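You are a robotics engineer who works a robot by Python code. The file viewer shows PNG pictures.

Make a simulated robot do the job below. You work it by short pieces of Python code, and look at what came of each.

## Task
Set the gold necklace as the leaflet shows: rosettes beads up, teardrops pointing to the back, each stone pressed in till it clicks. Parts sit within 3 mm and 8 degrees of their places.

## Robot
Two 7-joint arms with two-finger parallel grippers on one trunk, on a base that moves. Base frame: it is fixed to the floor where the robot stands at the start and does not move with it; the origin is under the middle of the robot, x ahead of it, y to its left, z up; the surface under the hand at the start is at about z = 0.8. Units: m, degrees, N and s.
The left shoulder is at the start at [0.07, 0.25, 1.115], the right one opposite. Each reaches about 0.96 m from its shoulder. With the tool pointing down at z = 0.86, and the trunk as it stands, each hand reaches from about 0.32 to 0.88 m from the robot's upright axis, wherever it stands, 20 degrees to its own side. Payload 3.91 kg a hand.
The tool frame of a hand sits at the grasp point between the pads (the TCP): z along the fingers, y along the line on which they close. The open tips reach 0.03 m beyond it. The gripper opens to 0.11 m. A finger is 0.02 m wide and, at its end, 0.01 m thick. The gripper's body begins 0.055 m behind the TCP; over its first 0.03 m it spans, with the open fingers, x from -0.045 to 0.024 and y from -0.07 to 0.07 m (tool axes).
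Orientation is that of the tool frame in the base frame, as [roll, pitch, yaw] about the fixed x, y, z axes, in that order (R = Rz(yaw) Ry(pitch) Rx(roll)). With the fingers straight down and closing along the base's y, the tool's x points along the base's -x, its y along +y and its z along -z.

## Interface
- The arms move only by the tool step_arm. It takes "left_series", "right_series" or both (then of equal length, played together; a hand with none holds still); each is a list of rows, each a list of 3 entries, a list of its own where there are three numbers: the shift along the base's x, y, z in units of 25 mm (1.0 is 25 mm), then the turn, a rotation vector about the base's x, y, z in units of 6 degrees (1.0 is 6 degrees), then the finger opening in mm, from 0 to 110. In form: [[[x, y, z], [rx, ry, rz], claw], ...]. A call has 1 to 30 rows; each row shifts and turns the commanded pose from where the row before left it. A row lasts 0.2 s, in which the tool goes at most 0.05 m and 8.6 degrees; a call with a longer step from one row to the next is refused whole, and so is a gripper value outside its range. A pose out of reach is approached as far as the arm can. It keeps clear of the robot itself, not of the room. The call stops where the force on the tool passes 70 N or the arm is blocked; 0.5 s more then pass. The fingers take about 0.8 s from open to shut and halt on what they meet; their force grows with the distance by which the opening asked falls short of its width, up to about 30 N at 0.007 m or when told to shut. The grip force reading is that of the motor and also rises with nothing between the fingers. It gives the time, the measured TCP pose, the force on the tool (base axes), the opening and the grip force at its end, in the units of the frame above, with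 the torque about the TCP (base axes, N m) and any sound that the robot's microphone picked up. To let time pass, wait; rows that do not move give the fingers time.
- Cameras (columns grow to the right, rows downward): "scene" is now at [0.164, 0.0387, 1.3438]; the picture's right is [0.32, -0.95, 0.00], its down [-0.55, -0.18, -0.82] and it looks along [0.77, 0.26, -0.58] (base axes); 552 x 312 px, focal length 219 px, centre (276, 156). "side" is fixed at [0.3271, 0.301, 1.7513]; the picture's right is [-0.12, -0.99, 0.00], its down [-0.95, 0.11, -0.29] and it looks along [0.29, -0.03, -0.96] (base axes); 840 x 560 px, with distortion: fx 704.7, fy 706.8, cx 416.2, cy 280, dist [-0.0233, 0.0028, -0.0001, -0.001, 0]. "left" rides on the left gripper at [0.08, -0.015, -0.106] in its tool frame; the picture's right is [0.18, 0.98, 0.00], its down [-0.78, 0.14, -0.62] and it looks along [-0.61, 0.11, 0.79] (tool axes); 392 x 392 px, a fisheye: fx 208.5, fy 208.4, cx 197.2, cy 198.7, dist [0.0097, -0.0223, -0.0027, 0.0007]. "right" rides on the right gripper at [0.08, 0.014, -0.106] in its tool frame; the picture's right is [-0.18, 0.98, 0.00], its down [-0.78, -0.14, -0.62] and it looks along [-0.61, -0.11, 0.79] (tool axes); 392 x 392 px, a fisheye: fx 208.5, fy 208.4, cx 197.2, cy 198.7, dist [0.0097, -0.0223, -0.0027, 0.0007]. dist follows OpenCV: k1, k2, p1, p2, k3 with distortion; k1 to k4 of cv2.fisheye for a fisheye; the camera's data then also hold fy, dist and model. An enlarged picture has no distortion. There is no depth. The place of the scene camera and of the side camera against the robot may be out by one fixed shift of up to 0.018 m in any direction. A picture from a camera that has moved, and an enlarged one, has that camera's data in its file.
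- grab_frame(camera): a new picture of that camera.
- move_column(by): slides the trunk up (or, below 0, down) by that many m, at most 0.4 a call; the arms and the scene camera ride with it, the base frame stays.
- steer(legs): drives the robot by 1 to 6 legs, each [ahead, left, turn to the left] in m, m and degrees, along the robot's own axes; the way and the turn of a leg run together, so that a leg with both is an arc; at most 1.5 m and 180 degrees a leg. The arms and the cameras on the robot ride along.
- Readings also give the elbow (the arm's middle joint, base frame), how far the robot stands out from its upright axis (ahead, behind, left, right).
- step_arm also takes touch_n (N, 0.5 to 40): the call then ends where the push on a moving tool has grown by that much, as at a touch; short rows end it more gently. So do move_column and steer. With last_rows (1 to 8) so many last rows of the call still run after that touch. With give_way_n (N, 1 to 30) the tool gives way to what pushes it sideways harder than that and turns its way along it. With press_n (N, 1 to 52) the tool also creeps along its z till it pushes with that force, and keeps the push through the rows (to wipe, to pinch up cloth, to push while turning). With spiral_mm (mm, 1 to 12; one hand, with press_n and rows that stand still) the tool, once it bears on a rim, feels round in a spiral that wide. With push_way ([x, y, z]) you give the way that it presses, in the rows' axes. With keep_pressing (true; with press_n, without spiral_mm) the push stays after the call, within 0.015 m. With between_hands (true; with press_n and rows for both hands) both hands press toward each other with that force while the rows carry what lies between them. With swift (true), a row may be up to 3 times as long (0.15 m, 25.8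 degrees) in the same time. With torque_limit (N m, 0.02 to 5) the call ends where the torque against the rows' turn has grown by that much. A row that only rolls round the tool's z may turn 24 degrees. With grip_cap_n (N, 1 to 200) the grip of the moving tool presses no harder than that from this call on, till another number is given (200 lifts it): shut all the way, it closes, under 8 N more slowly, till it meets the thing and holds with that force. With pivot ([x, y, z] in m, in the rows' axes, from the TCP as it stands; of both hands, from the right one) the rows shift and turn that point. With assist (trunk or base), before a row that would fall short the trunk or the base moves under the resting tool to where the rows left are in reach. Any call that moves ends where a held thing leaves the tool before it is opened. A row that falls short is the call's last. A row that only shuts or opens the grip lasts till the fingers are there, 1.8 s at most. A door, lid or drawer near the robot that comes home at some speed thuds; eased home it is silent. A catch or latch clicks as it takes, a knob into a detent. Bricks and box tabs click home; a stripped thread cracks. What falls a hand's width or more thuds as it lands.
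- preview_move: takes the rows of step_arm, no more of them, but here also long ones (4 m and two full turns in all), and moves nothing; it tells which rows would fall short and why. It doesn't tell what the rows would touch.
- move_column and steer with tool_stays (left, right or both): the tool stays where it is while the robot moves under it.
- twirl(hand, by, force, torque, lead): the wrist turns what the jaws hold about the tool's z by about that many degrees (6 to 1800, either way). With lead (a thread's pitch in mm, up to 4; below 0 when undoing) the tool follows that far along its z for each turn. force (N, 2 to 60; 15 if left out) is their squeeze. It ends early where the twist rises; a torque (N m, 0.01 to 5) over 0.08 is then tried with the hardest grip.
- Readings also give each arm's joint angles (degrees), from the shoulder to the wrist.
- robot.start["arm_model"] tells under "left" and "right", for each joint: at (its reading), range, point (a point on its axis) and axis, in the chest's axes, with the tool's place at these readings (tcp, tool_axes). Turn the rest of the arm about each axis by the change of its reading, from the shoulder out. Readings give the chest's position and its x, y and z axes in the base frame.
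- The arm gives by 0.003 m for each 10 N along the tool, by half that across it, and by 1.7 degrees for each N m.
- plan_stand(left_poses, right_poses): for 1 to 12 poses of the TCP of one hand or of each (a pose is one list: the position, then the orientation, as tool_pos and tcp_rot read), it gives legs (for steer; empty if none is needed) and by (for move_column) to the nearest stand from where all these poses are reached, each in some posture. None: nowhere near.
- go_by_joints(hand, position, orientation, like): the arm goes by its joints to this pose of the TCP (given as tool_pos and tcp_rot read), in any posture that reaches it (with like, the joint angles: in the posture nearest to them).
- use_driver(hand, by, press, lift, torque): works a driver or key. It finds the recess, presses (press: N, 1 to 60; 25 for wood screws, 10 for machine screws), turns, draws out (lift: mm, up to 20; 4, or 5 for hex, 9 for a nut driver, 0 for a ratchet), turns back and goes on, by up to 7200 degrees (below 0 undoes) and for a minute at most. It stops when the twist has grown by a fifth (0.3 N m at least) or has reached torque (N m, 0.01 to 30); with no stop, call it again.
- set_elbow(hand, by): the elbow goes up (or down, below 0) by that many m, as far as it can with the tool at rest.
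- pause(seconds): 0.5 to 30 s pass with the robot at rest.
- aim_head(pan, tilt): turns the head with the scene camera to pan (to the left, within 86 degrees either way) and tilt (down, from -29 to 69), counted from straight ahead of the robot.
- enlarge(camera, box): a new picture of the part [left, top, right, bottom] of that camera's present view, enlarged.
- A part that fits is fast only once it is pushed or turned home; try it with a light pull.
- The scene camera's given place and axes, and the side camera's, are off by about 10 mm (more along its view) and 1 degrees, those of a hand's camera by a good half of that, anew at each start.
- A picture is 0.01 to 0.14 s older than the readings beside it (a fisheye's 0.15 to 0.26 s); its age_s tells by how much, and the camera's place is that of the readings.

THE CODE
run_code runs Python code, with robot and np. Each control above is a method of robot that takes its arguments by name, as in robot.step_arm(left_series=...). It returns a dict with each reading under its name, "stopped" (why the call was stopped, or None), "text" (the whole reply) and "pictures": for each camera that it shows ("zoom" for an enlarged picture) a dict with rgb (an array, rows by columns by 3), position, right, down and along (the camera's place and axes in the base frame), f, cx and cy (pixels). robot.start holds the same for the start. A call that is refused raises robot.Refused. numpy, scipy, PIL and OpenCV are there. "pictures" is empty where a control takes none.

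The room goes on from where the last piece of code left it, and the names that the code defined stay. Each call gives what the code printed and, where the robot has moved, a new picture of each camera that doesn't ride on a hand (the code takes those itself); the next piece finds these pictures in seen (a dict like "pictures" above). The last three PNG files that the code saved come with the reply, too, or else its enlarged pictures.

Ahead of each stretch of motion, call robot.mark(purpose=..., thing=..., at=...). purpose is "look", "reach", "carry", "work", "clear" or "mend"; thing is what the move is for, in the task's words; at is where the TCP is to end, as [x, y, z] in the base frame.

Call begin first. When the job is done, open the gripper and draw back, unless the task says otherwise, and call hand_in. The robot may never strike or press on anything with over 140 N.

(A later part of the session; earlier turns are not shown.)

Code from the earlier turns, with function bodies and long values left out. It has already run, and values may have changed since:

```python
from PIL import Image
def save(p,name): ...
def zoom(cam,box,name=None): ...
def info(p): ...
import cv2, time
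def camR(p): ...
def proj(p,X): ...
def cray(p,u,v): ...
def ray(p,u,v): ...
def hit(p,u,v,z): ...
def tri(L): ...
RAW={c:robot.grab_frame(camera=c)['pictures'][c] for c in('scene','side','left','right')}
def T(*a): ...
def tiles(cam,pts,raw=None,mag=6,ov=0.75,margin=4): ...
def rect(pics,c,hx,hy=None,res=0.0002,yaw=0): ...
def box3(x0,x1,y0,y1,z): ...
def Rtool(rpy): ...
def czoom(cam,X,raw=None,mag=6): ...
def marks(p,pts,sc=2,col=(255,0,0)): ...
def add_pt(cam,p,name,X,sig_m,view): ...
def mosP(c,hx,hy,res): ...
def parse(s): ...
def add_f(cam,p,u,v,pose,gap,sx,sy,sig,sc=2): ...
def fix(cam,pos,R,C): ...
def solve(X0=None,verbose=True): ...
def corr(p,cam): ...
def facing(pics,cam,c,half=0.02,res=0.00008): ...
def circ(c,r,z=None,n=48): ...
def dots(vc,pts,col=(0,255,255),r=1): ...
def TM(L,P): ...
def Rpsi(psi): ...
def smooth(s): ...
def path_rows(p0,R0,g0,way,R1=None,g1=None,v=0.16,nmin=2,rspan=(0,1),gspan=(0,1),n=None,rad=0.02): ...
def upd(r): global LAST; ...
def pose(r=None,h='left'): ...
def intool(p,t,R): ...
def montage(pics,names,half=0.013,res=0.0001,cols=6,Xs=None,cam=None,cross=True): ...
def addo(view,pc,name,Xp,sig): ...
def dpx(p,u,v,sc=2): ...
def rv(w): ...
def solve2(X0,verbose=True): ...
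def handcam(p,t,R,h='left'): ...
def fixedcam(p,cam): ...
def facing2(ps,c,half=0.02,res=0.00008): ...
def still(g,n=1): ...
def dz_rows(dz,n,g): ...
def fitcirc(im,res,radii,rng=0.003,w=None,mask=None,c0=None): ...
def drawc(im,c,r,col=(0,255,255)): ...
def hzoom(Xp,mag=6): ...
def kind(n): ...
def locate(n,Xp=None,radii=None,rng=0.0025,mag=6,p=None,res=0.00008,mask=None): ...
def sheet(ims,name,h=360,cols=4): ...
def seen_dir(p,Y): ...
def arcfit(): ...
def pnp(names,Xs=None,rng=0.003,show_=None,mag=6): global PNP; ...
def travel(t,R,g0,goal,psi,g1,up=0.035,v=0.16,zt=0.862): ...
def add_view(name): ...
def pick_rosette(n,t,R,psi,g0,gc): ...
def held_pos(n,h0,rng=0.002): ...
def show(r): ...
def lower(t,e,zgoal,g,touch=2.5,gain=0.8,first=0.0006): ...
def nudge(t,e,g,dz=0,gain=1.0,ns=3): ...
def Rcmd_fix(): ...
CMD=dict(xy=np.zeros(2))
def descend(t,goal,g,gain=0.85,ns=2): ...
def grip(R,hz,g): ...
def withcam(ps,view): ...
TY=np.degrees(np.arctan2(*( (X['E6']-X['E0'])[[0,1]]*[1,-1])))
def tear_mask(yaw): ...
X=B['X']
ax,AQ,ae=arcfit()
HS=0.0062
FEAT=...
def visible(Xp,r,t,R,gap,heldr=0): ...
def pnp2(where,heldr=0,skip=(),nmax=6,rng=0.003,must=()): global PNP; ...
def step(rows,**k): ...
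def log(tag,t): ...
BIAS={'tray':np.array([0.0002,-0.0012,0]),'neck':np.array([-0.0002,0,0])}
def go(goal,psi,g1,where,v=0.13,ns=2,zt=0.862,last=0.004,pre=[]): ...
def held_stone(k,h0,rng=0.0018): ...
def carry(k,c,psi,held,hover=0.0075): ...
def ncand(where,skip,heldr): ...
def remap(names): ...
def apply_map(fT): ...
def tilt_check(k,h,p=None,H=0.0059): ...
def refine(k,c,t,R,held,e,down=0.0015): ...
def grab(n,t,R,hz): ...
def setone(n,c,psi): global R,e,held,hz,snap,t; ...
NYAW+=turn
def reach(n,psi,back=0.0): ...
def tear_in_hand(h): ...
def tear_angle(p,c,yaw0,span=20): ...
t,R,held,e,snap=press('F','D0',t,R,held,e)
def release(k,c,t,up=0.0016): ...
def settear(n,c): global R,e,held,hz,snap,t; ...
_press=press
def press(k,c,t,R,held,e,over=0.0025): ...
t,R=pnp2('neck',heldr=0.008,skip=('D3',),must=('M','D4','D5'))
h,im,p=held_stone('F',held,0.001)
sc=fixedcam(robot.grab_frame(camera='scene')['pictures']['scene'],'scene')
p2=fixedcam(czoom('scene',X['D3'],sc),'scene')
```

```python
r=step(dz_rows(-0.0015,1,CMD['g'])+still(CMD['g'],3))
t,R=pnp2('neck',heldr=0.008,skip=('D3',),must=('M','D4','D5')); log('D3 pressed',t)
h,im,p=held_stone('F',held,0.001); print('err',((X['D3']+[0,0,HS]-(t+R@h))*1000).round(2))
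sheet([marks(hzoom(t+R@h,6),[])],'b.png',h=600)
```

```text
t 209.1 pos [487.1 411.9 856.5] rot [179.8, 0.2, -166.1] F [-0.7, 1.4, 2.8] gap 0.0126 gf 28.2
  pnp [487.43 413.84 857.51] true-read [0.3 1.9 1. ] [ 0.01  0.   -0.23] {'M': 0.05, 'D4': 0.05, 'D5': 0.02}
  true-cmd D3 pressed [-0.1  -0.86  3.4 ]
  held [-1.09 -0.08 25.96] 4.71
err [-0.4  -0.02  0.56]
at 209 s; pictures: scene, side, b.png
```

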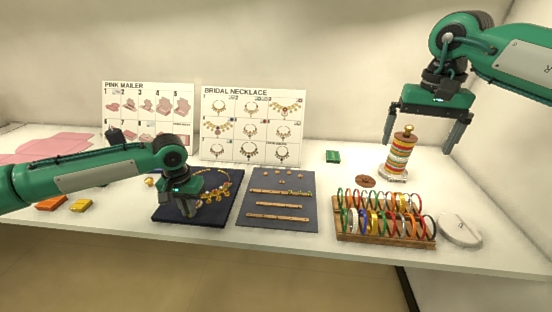

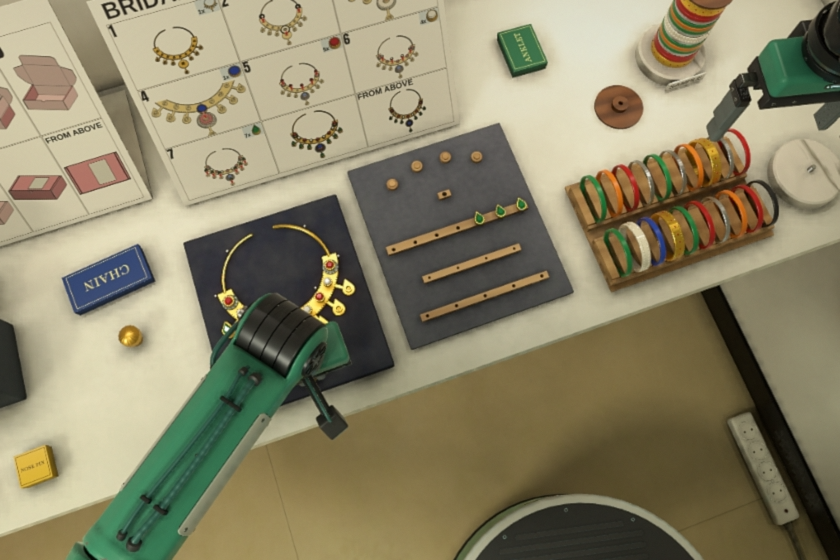

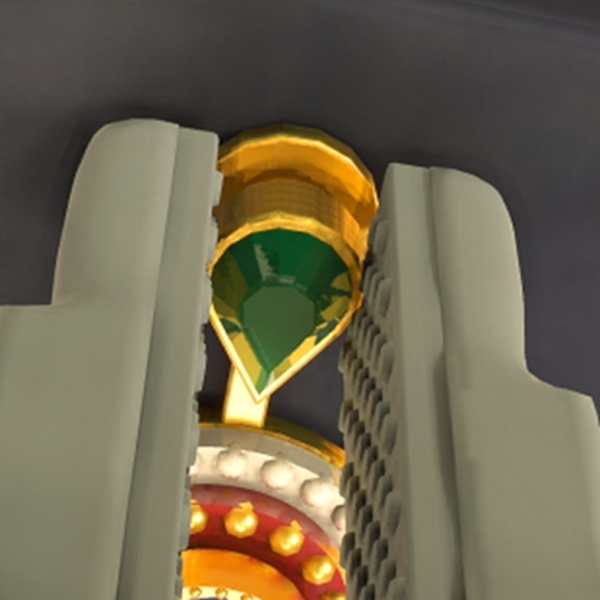

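```python
release('F','D3',t,0.0015)
BIAS['neck']=np.array([-0.0006,-0.0009,0.0007])
settear('F4','D6')
```

```text
t 209.9 pos [486.7 411.7 858. ] rot [179.9, 0.0, -165.6] F [0.2, -0.5, 0.4] gap 0.0177 gf 0.2
== F4 D6
t 213.8 pos [679.3 163.5 845.8] rot [-180.0, 0.1, -167.3] F [-1.5, 0.2, -0.7] gap 0.0208 gf 0.0
  pnp [678.35 162.21 846.72] true-read [-0.9 -1.3  0.9] [ 0.01 -0.01 -0.13] {'F4': 0.18, 'hF3': 0.02, 'hQ2': 0.08, 'F5': 0.06, 'hQ3': 0.13, 'hQ1': 0.03}
  true-cmd F4 [-0.17 -2.03  2.37]
  in tool [ 0.04 -0.17 26.7 ]
t 214.4 pos [679.3 163.1 845.7] rot [180.0, 0.3, -167.4] F [0.2, 0.0, -0.6] gap 0.0127 gf 28.4
  pnp [678.16 161.77 846.69] true-read [-1.1 -1.3  1. ] [ 0.03 -0.02 -0.06] {'hF3': 0.12, 'hQ2': 0.13, 'F5': 0.03, 'hQ3': 0.13, 'hQ1': 0.07, 'hF2': 0.07}
  in tool [-0.14  0.21 26.66]
  held [-1.100e-01  2.000e-02  2.666e+01] 3.71
  point vs pads 0.2
t 217.3 pos [599.  354.  867.1] rot [-179.9, 0.4, -166.9] F [0.4, -0.4, -0.4] gap 0.0127 gf 27.9
  pnp [599.07 353.84 866.76] true-read [ 0.1 -0.2 -0.3] [-0.01  0.02 -0.35] {'D5': 0.1, 'B6': 0.07, 'D4': 0.04, 'B5': 0.08, 'B4': 0.05, 'M': 0.12}
  true-cmd D6 [-0.57 -1.37  1.28]
  held [-0.17 -0.05 26.66] 4.1
  err [-0.25  0.52 -8.08]
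  point vs pads -4.5
  point vs necklace -5.3
Traceback (most recent call last):
  File "code78", line 4, in <module>
    settear('F4','D6')
    ~~~~~~~^^^^^^^^^^^
  File "code73", line 15, in settear
    assert np.linalg.norm(held-h0)<0.0011 and np.median(PNP['err'])<0.0003 and abs(off)<3,'held'
           ^^^^^^^^^^^^^^^^^^^^^^^^^^^^^^^^^^^^^^^^^^^^^^^^^^^^^^^^^^^^^^^^^^^^^^^^^^^^^^
AssertionError: held
at 217 s; pictures: scene, side, b.png, c.png
```

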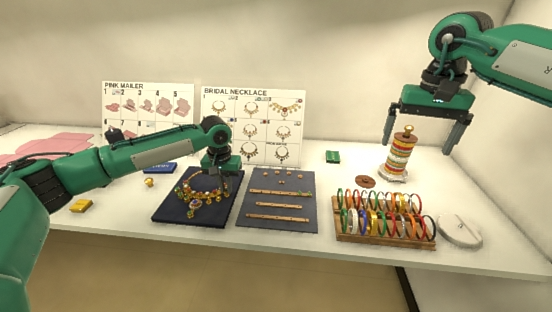

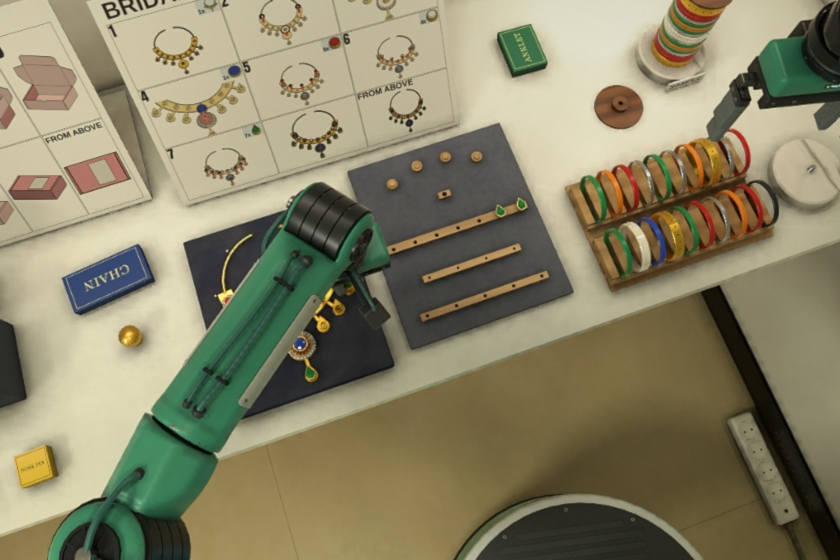

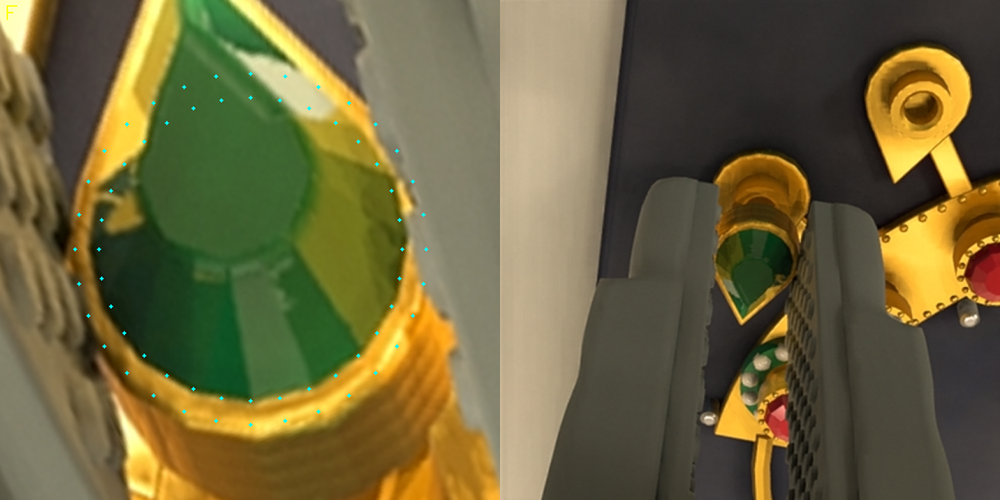

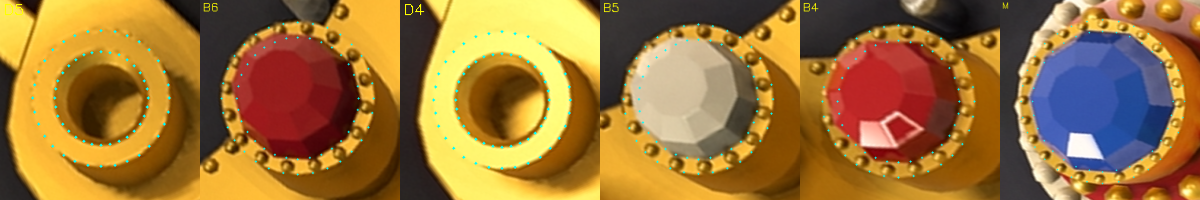

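```python
def tip_view(h):
    t,R=pose(); psi=np.degrees(np.arctan2(-R[1,0],-R[0,0])); im,P=rect([hzoom(t+R@h)],t+R@h,0.015,0.009,res=0.00004,yaw=psi); im=im.copy(); cx=(im.shape[1]-1)//2; cy=(im.shape[0]-1)//2
    for a in(-5,0,5): cv2.line(im,(int(cx-np.sin(np.radians(a))*325),int(cy-np.cos(np.radians(a))*325)),(int(cx-np.sin(np.radians(a))*365),int(cy-np.cos(np.radians(a))*365)),(0,255,255),1)
    return im
a,im2=tear_in_hand(held); sheet([tip_view(held),im2],'a.png',h=750)
```

```text
point vs pads -4.5
at 217 s; pictures: a.png
```

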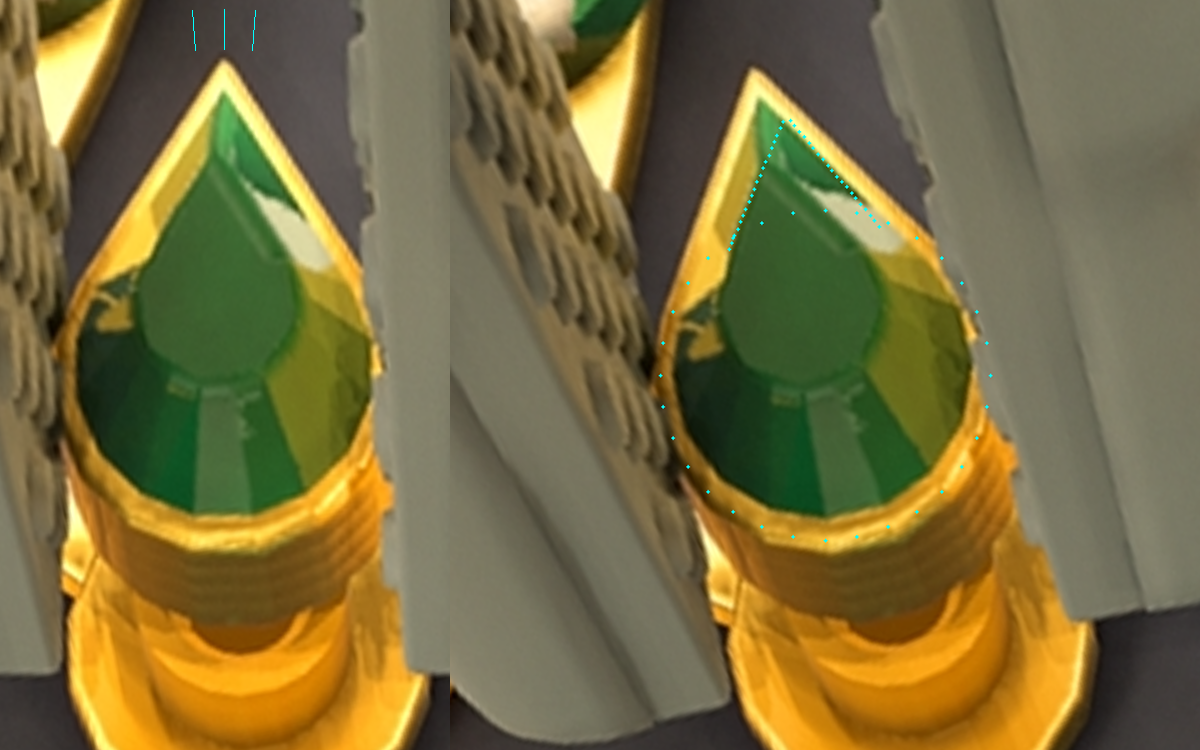

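```python
t,R,held,e,snap=press('F','D6',t,R,held,e,over=0.0028)
sheet([tip_view(held)],'a.png',h=450)
```

```text
t 219.0 pos [598.8 354.3 858.1] rot [-180.0, 0.4, -166.8] F [-1.2, 0.0, 3.8] gap 0.0127 gf 27.9
   >> ['heard: snap']
  pnp [599.12 354.5  857.79] true-read [ 0.3  0.2 -0.3] [-0.01  0.02 -0.41] {'D5': 0.1, 'B6': 0.05, 'D4': 0.07, 'B5': 0.13, 'B4': 0.07, 'M': 0.13}
  true-cmd D6 pressed [-0.57 -1.27  3.19]
  held [-0.12 -0.03 26.66] 4.2
  err [-0.24 -0.19  0.89] SNAP
at 219 s; pictures: scene, side, b.png, a.png
```

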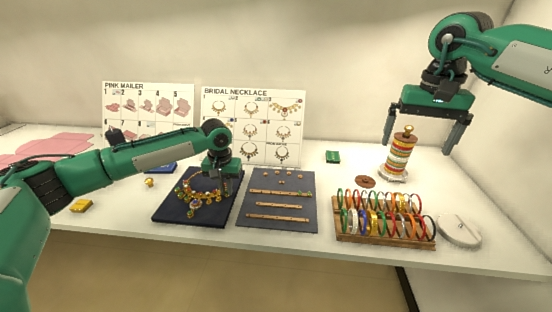

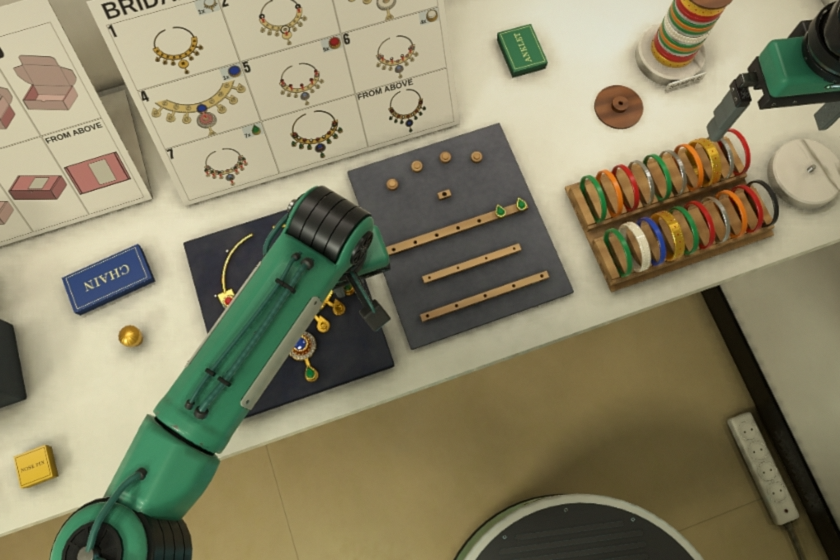

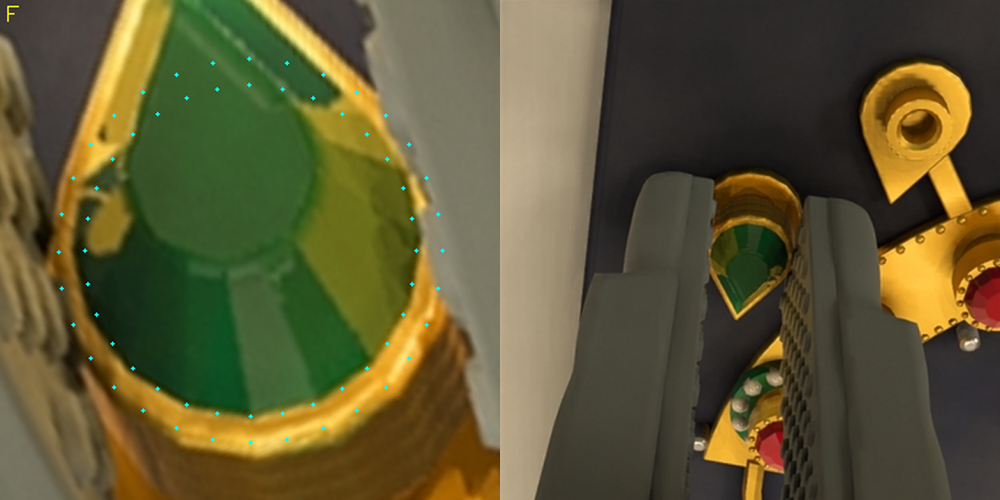

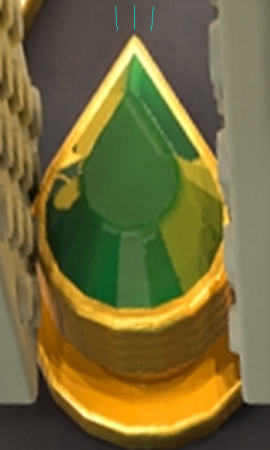

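```python
release('F','D6',t)
settear('F5','D5')
sheet([tip_view(held)],'a.png',h=450)
```

```text
t 219.9 pos [599.6 352.8 857.4] rot [-180.0, 0.3, -166.6] F [0.2, -0.1, -0.5] gap 0.0178 gf 0.1
== F5 D5
t 223.2 pos [684.9 130.2 846.5] rot [-180.0, 0.5, -167.5] F [0.7, 0.0, 0.6] gap 0.0197 gf 0.1
  pnp [684.51 129.46 845.97] true-read [-0.4 -0.7 -0.5] [-0.02 -0.01 -0.01] {'F5': 0.39, 'hQ3': 0.12, 'F6': 0.08, 'hF4': 0.05, 'hQ2': 0.05, 'hF3': 0.09}
  true-cmd F5 [-0.43 -3.28  1.92]
  in tool [-0.9   1.11 25.96]
t 223.9 pos [684.7 130.4 845. ] rot [-179.8, 0.3, -167.6] F [-0.9, 0.6, 0.6] gap 0.0126 gf 22.7
  pnp [684.17 130.7  846.01] true-read [-0.5  0.3  1. ] [ 0.02 -0.02 -0.01] {'hQ3': 0.05, 'F6': 0.03, 'hF4': 0.06, 'hQ2': 0.09, 'hF3': 0.14, 'hQ1': 0.05}
  in tool [-1.05 -0.1  25.99]
  held [-1.55 -0.07 25.98] 3.62
  point vs pads 0.0
t 227.4 pos [572.9 368.9 869.4] rot [179.8, -0.1, -166.4] F [0.4, 0.2, 0.1] gap 0.0126 gf 22.7
  pnp [573.34 370.43 866.72] true-read [ 0.4  1.5 -2.7] [ 0.   -0.01 -0.29] {'D4': 0.02, 'B5': 0.07, 'M': 0.37, 'B4': 0.04, 'D3': 0.14, 'B3': 0.1}
  true-cmd D5 [ 0.95 -0.71  2.27]
  held [-1.64 -0.09 25.97] 4.02
  err [-2.07 -0.59 -8.72]
  point vs pads 0.0
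  point vs necklace -0.3
t 228.3 pos [570.9 367.7 864.9] rot [179.8, -0.1, -166.4] F [-0.1, 0.4, 0.8] gap 0.0126 gf 23.1
  pnp [571.7  369.08 864.31] true-read [ 0.8  1.4 -0.6] [ 0.    0.   -0.34] {'D4': 0.02, 'B5': 0.11, 'M': 0.3, 'B4': 0.02, 'D3': 0.09, 'B3': 0.02}
  true-cmd D5 refined [ 0.7  -1.66  1.36]
  err [-0.43  0.76 -6.31]
t 230.0 pos [571.6 369.3 857.7] rot [179.9, 0.0, -166.4] F [-1.4, -0.7, 3.6] gap 0.0126 gf 22.3
   >> ['heard: snap']
  pnp [572.22 370.24 856.45] true-read [ 0.6  0.9 -1.3] [-0.02 -0.02 -0.09] {'D4': 0.04, 'M': 0.36, 'B4': 0.06, 'D3': 0.08, 'B3': 0.05, 'D2': 0.18}
  true-cmd D5 pressed [ 1.34 -1.27  2.31]
  held [-1.640e+00 -1.000e-02  2.597e+01] 4.18
  err [-0.99 -0.44  1.55] SNAP
  point vs pads -3.5
  point vs necklace -3.6
at 230 s; pictures: scene, side, c.png, b.png, a.png
```

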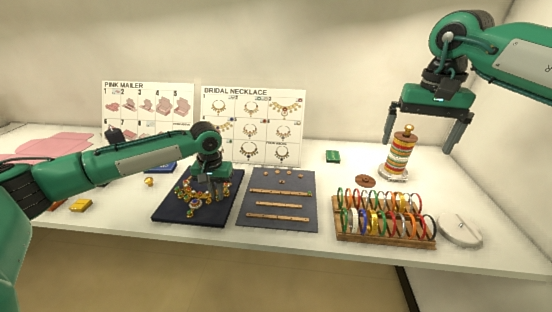

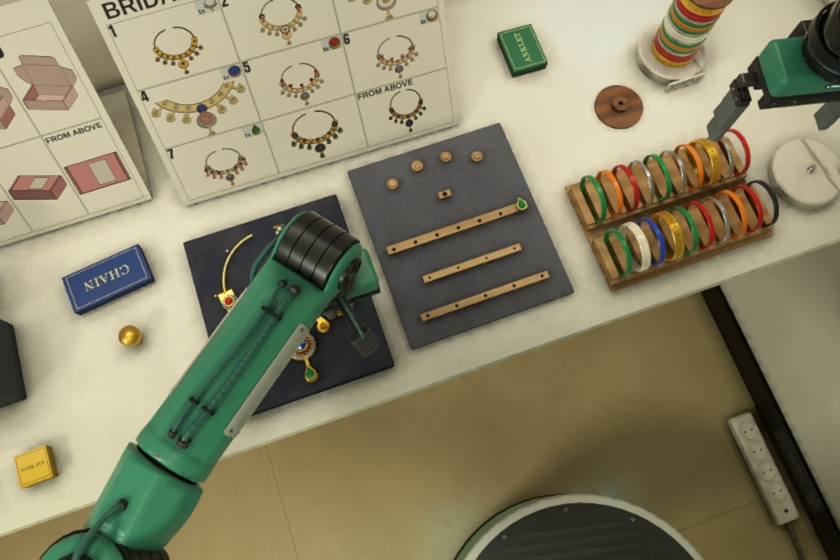

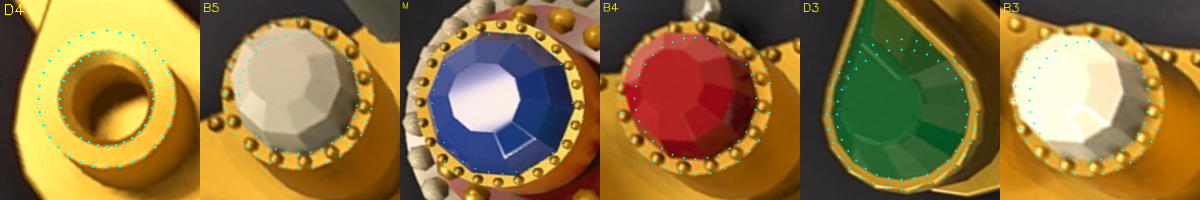

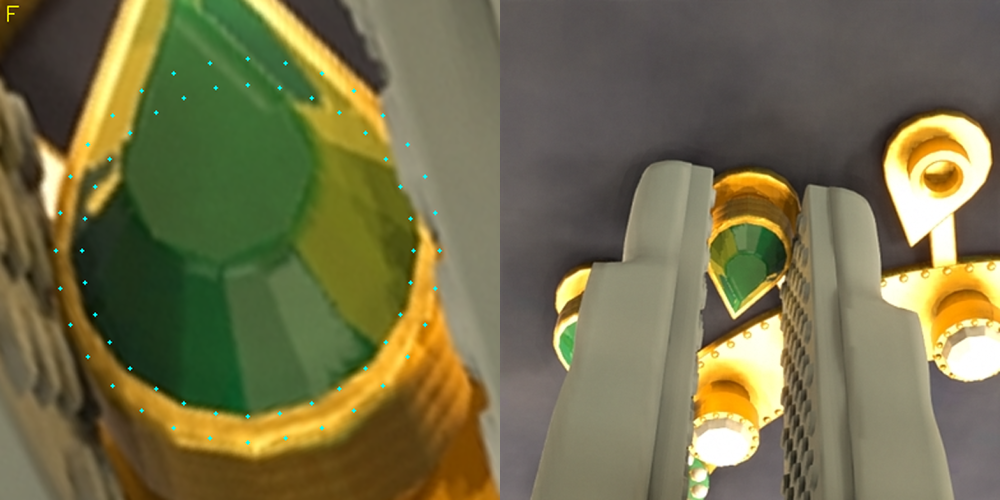

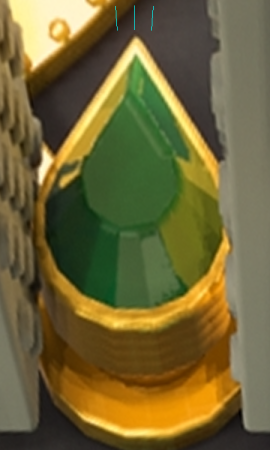

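```python
for dzM in(0.0062,0.0056,0.0052):
    for n in FEAT['neck']:
        if n=='M' or n[0]=='B':
            P,a_,b_=FEAT['neck'][n]; FEAT['neck'][n]=(X[n]+[0,0,dzM if n=='M' else 0.0056],a_,b_)
    t_,R_=pnp2('neck',heldr=0.008,skip=('D5',)); print(dzM,((X['D5']+[0,0,HS]-(t_+R_@held))*1000).round(2))
```

```text
pnp [572.22 370.3  856.23] true-read [ 0.6  1.  -1.5] [-0.04 -0.   -0.11] {'D4': 0.06, 'M': 0.41, 'B4': 0.03, 'D3': 0.07, 'B3': 0.06, 'D2': 0.08}
0.0062 [-0.98 -0.48  1.76]
  pnp [572.2  370.27 856.23] true-read [ 0.6  1.  -1.5] [-0.03 -0.01 -0.12] {'D4': 0.09, 'M': 0.2, 'B4': 0.03, 'D3': 0.04, 'B3': 0.04, 'D2': 0.07}
0.0056 [-0.96 -0.46  1.77]
  pnp [572.16 370.23 856.23] true-read [ 0.6  0.9 -1.5] [-0.02 -0.02 -0.12] {'D4': 0.11, 'M': 0.22, 'B4': 0.01, 'D3': 0.02, 'B3': 0.04, 'D2': 0.06}
0.0052 [-0.93 -0.43  1.77]
at 230 s; pictures: 975_zoom.png, 976_zoom.png, 977_zoom.png
```

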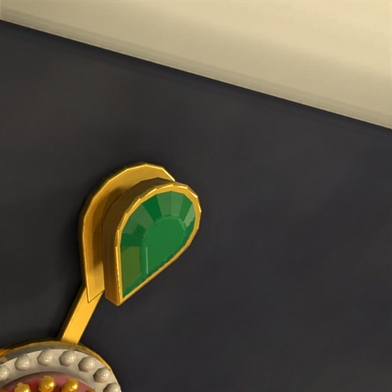

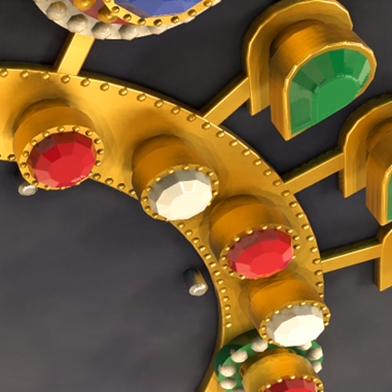

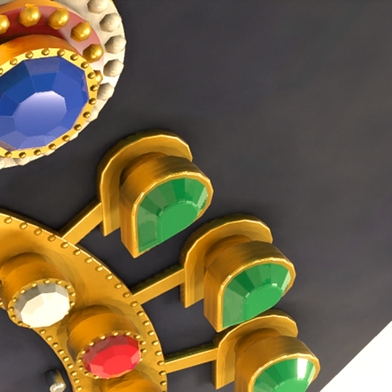

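```python
P,a_,b_=FEAT['neck']['M']; FEAT['neck']['M']=(X['M']+[0,0,0.0055],a_,b_)
release('F','D5',t)
DEPTH=0.0041; BIAS['neck']=np.array([0.0002,-0.0009,0.0012])
n,c='F6','D4'
t,R,hz=reach(n,TY,0.001); assert abs(hz[0])<0.0035 and abs(hz[1])<0.0025 and np.median(PNP['err'])<0.0003,'reach'
hz2=hz.copy(); hz2[0]=0 if -0.003<hz[0]<0.0003 else hz[0]+0.001
t,R,held=grab(n,t,R,hz2)
h_,_,_=held_stone('F',held); a,im1=tear_in_hand(h_); assert abs(a)<2
h0=held.copy(); t,R,held,e=carry('F',c,NYAW+0.3-a,held)
sheet([tip_view(held)],'a.png',h=450)
```

```text
t 230.7 pos [571.5 371.3 857.4] rot [179.8, 0.5, -166.4] F [-0.4, -0.4, 0.6] gap 0.0168 gf 0.1
t 234.4 pos [692.1  99.4 848.2] rot [179.9, 0.1, -167.3] F [-0.4, 0.3, -1.3] gap 0.0196 gf 0.1
  pnp [691.71  99.78 847.97] true-read [-0.4  0.4 -0.2] [-0.03  0.   -0.05] {'F6': 0.28, 'hF5': 0.13, 'hQ3': 0.11, 'hF4': 0.03, 'hQ2': 0.04, 'hF3': 0.1}
  true-cmd F6 [-0.21 -2.44  3.36]
  in tool [-0.61 -0.37 27.93]
t 235.4 pos [692.4 101.4 846.5] rot [179.9, 0.0, -167.3] F [-0.4, -0.5, 1.1] gap 0.0128 gf 28.3
  pnp [691.6   99.92 845.44] true-read [-0.8 -1.5 -1.1] [ 0.01 -0.01 -0.11] {'hF5': 0.04, 'hQ3': 0.08, 'hF4': 0.03, 'hQ2': 0.03, 'hF3': 0.07, 'hQ1': 0.07}
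  in tool [-0.72 -0.54 25.41]
  held [-0.99  0.17 25.41] 3.74
  point vs pads 0.5
t 239.3 pos [550.6 392.1 865.4] rot [180.0, 0.4, -166.4] F [0.2, 0.5, 0.2] gap 0.0128 gf 27.4
  pnp [551.85 393.09 865.64] true-read [1.2 1.  0.2] [-0.08 -0.   -0.13] {'M': 0.09, 'D3': 0.03, 'D2': 0.13, 'D6': 0.09, 'B3': 0.05, 'B2': 0.12}
  true-cmd D4 [ 0.51 -0.68  1.91]
  held [-0.93  0.17 25.41] 3.66
  err [-0.65 -0.43 -8.22]
at 239 s; pictures: scene, side, b.png, c.png, a.png
```

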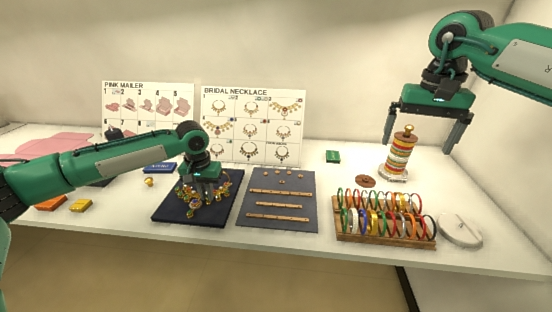

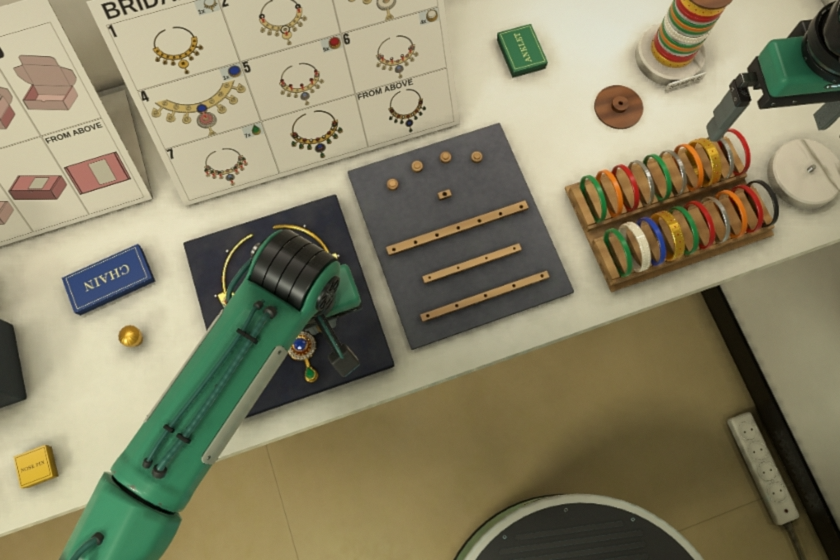

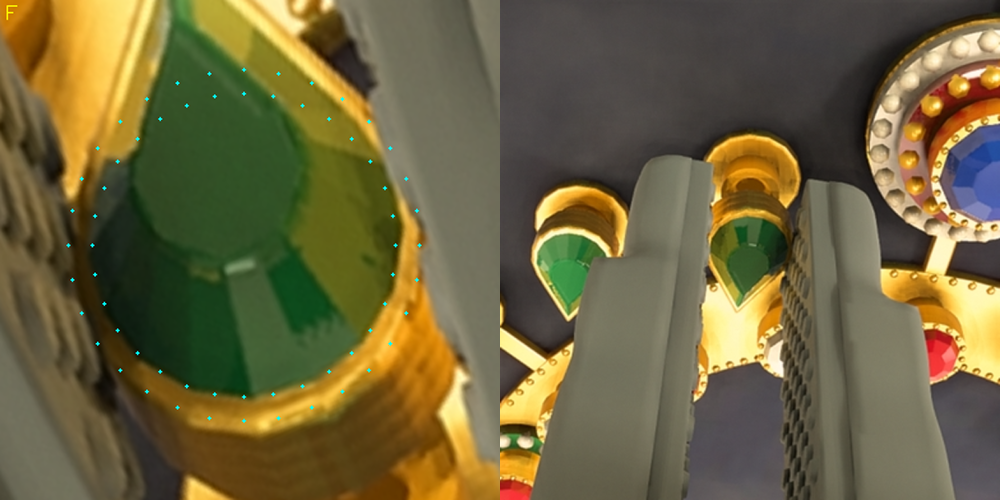

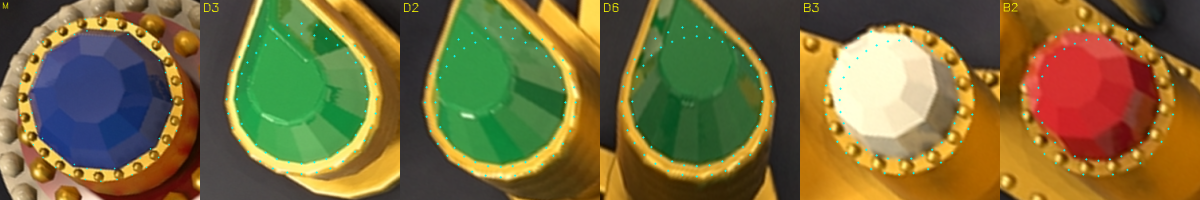

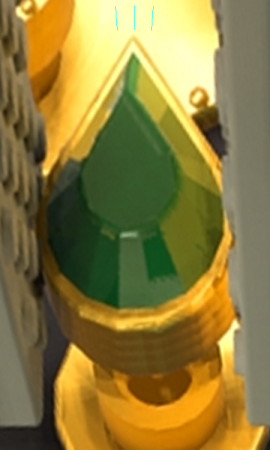

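```python
t,R,held,e,snap=press('F','D4',t,R,held,e,over=0.0026)
sheet([tip_view(held)],'a.png',h=450)
```

```text
t 241.0 pos [551.3 391.8 857.3] rot [179.9, 0.4, -166.4] F [-1.2, 1.2, 4.9] gap 0.0127 gf 27.5
   >> ['heard: snap']
  pnp [551.51 392.84 856.14] true-read [ 0.2  1.  -1.2] [-0.07  0.01 -0.06] {'M': 0.2, 'D3': 0.02, 'D6': 0.09, 'D2': 0.21, 'B3': 0.17, 'B2': 0.14}
  true-cmd D4 pressed [ 0.47 -0.69  3.23]
  held [-1.09  0.08 25.41] 4.28
  err [-0.47 -0.19  1.28] SNAP
at 241 s; pictures: scene, side, b.png, a.png
```

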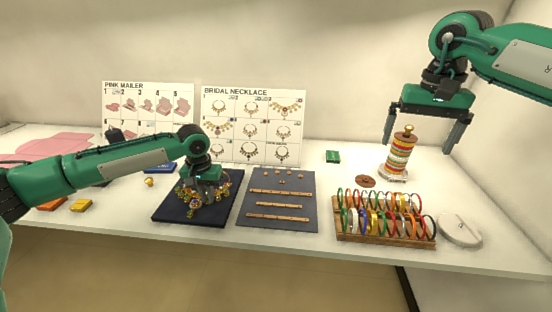

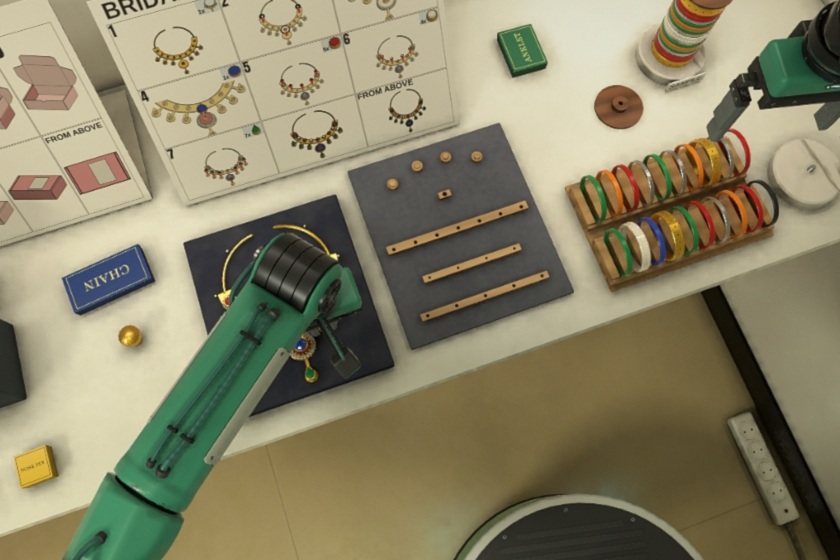

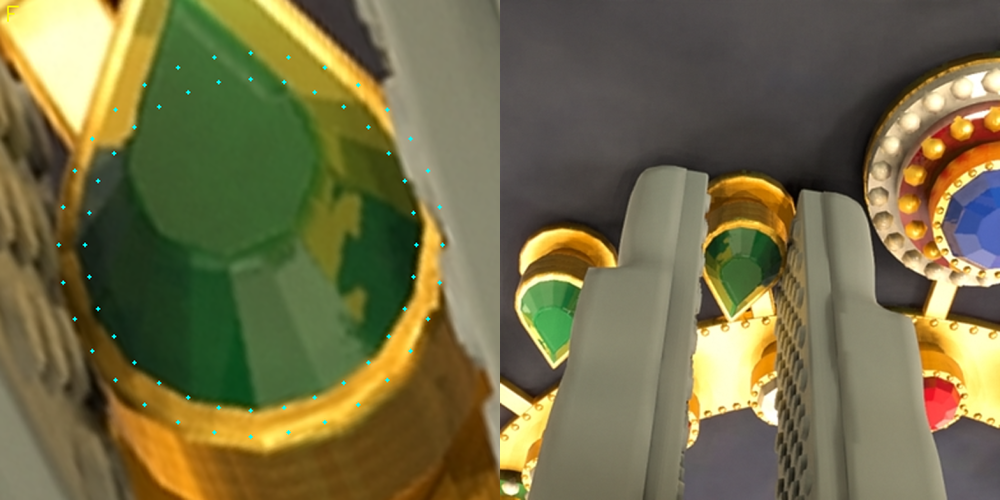

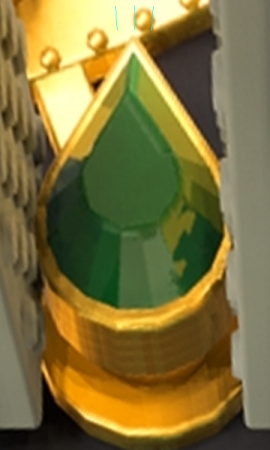

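```python
release('F','D4',t,0.0019)
p0=CMD['p'].copy(); end=np.array([0.39,0.47,1.02])
rows=path_rows(p0,Rpsi(CMD['psi']),CMD['g'],[p0+[0,0,0.09],end],Rpsi(CMD['psi']),110,v=0.13,gspan=(0.35,0.9))
pv=robot.preview_move(left_series=rows); print(pv['text'])
if 'every row is in reach' in pv['text']:
    robot.mark(purpose='clear',thing='gold necklace',at=end.tolist())
    r=step(rows)
    sd=fixedcam(RAW['side'],'side'); VS=[fixedcam(p,'side') for p in tiles('side',box3(0.46,0.73,0.33,0.55,0.83),sd)]
    im,_=rect(VS,[0.6,0.445,0.831],0.14,0.12,0.00025,yaw=NYAW+0.3); Image.fromarray(im).save('a.png')
    save(zoom('scene',[160,163,245,222]),'b.png')
```

```text
t 242.0 pos [550.8 391.6 857.3] rot [179.9, 0.3, -166.4] F [0.7, 1.5, 0.1] gap 0.0175 gf 0.2
every row is in reach
t 244.7 pos [ 391.   468.5 1022.4] rot [-180.0, 0.6, -166.4] F [0.7, -0.1, 0.1] gap 0.1099 gf 0.2
at 245 s; pictures: scene, side, a.png, b.png
```

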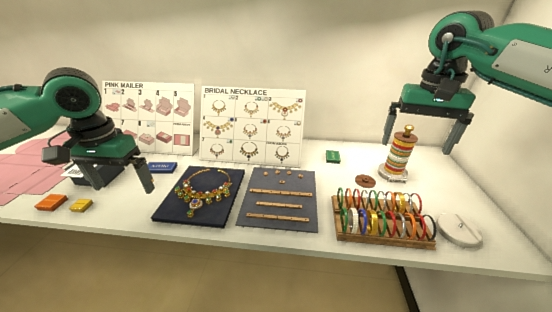

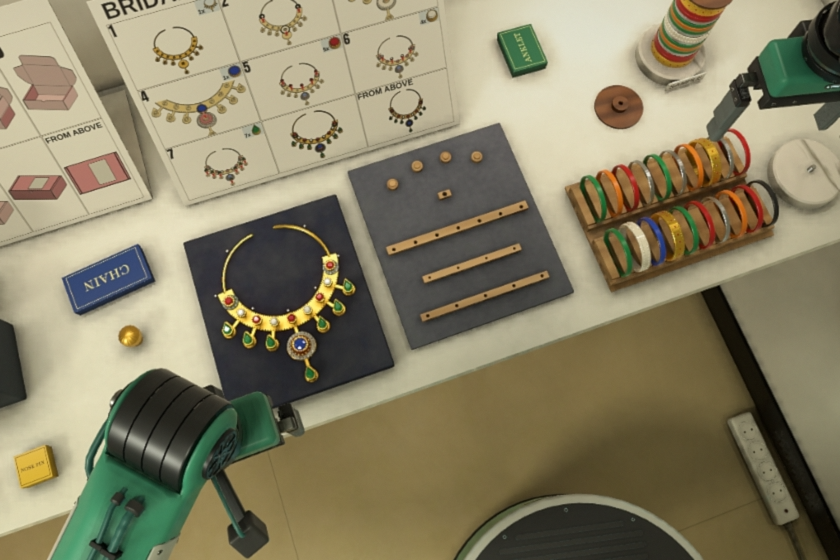

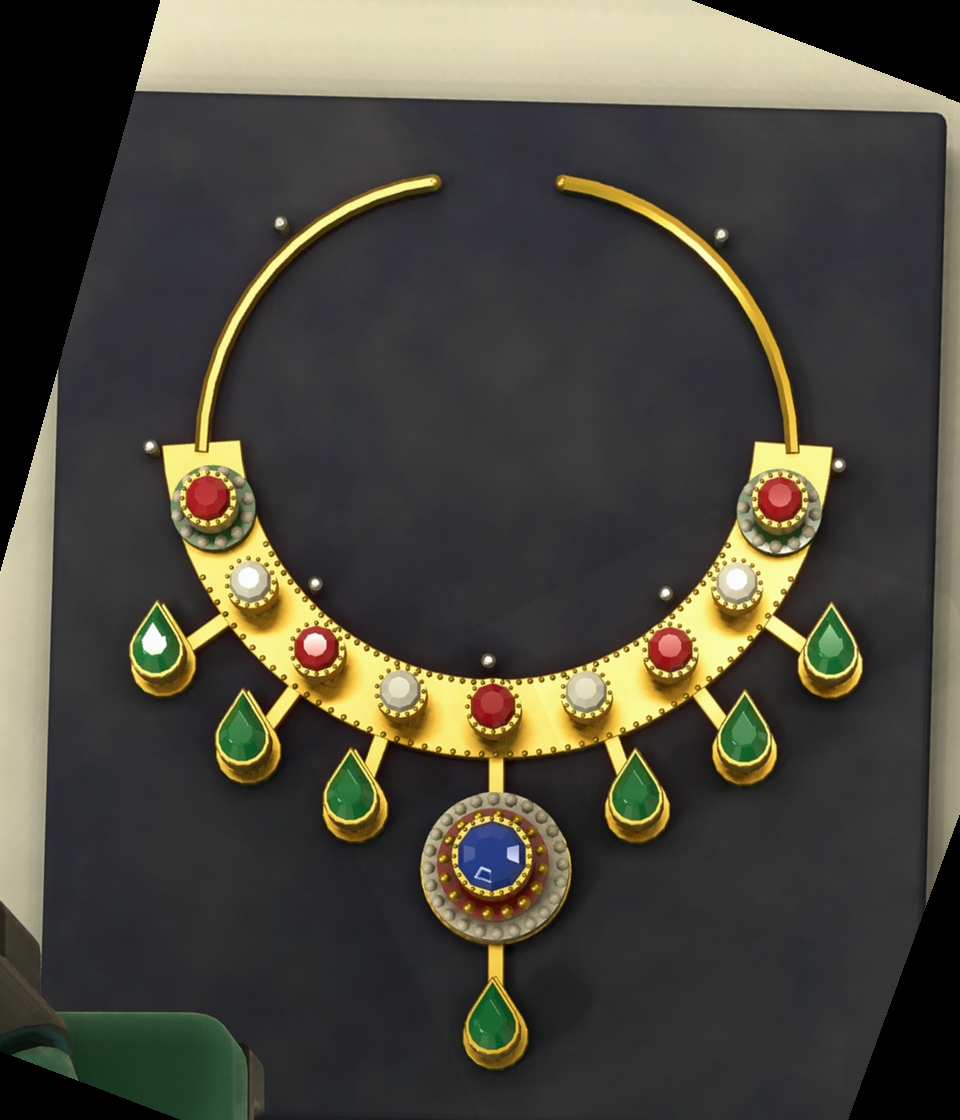

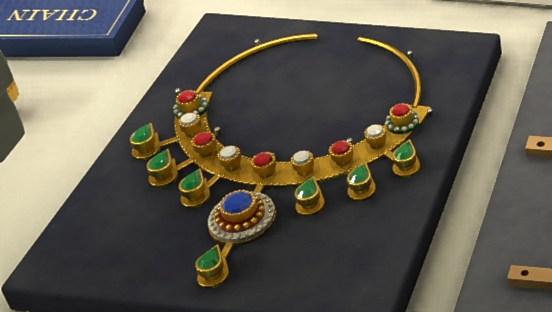

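```python
fT,turn=remap(['B0','B2','B4','B6','B8','M','D3','D0','D6'])
apply_map(fT); NYAW+=turn; ax2,_,_=arcfit(); print('necklace yaw',round(NYAW,2),'centre moved',((ax2[:2]-ax[:2])*1000).round(2))
F=FEAT['neck']; t,R=pnp2('neck',nmax=12)
for n in sorted(F):
    ps=fixedcam(czoom('side',F[n][0],sd),'side'); Y1,_,_,_=locate(n,F[n][0],F[n][1],p=ps,rng=0.0015,res=0.00008,mask=F[n][2])
    ph=handcam(hzoom(F[n][0]),t,R); Y2,_,_,_=locate(n,F[n][0],F[n][1],p=ph,rng=0.0015,res=0.00008,mask=F[n][2])
    Y,er=tri([(p['position'],(y-p['position'])/np.linalg.norm(y-p['position'])) for p,y in((ps,Y1),(ph,Y2))])
    s=''
    if n[0]=='D': s='point %.1f deg'%(tear_angle(ps,Y1,NYAW)[0]-NYAW)
    print(n,'off mm',((Y1-X[n])[:2]*1000).round(2),'top over collet',round(1000*(Y[2]-X[n][2]),1),s)
im=facing2([handcam(p,t,R) for p in tiles('left',box3(0.47,0.65,0.34,0.54,0.83),handcam(RAW['left'],t,R))],[0.56,0.435,0.828],0.105,0.00021)['rgb']; Image.fromarray(im).save('a.png')
```

```text
shift [-0.86 -0.01] turn 0.13 res [0.05 0.06 0.04 0.09 0.12 0.08 0.15 0.1  0.12]
necklace yaw 13.71 centre moved [-1.2 -0.4]
  pnp [ 390.49  469.83 1022.99] true-read [-0.5  1.3  0.6] [0.02 0.02 0.06] {'D3': 0.03, 'M': 0.09, 'D2': 0.15, 'D1': 0.18, 'B3': 0.12, 'D0': 0.18, 'B4': 0.05, 'B2': 0.17, 'B5': 0.12, 'B1': 0.14, 'B6': 0.06, 'B0': 0.11}
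B0 off mm [ 0.   -0.06] top over collet 5.6 
B1 off mm [-0.02  0.06] top over collet 5.9 
B2 off mm [-0.04  0.  ] top over collet 5.9 
B3 off mm [-0.08  0.06] top over collet 6.0 
B4 off mm [0. 0.] top over collet 5.6 
B5 off mm [0.04 0.02] top over collet 5.6 
B6 off mm [ 0.06 -0.04] top over collet 5.4 
B7 off mm [ 0.06 -0.04] top over collet 5.1 
B8 off mm [ 0.12 -0.04] top over collet 5.1 
D0 off mm [-0.04  0.1 ] top over collet 5.3 point -0.8 deg
D1 off mm [-0.02  0.04] top over collet 5.3 point -0.2 deg
D2 off mm [-0.02  0.02] top over collet 5.5 point -0.5 deg
D3 off mm [-0.18  0.06] top over collet 6.1 point -0.2 deg
D4 off mm [-0.02 -0.08] top over collet 5.0 point 0.5 deg
D5 off mm [ 0.04 -0.12] top over collet 2.3 point -0.8 deg
D6 off mm [ 0.08 -0.08] top over collet 2.7 point -0.8 deg
M off mm [-0.08  0.  ] top over collet 5.5
at 245 s; pictures: a.png
```

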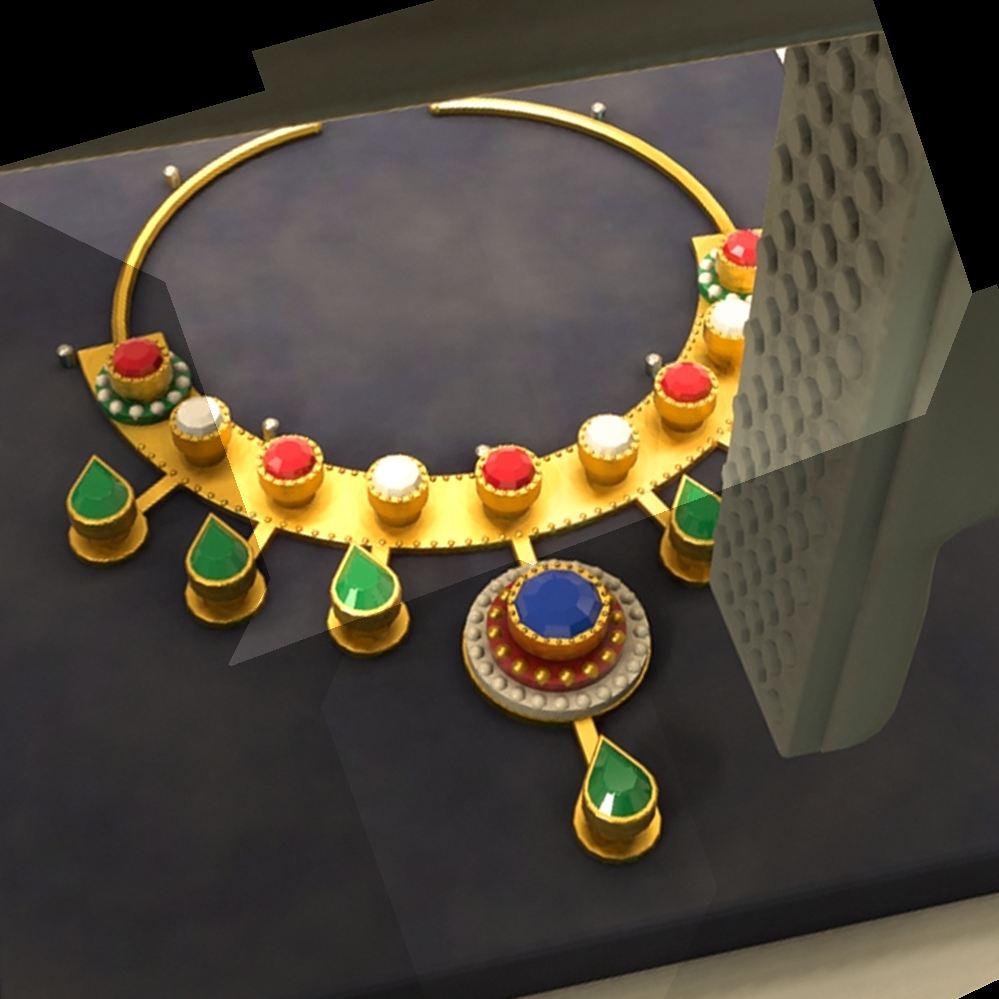

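Request:
hand_in()

```text
Handed in.
```

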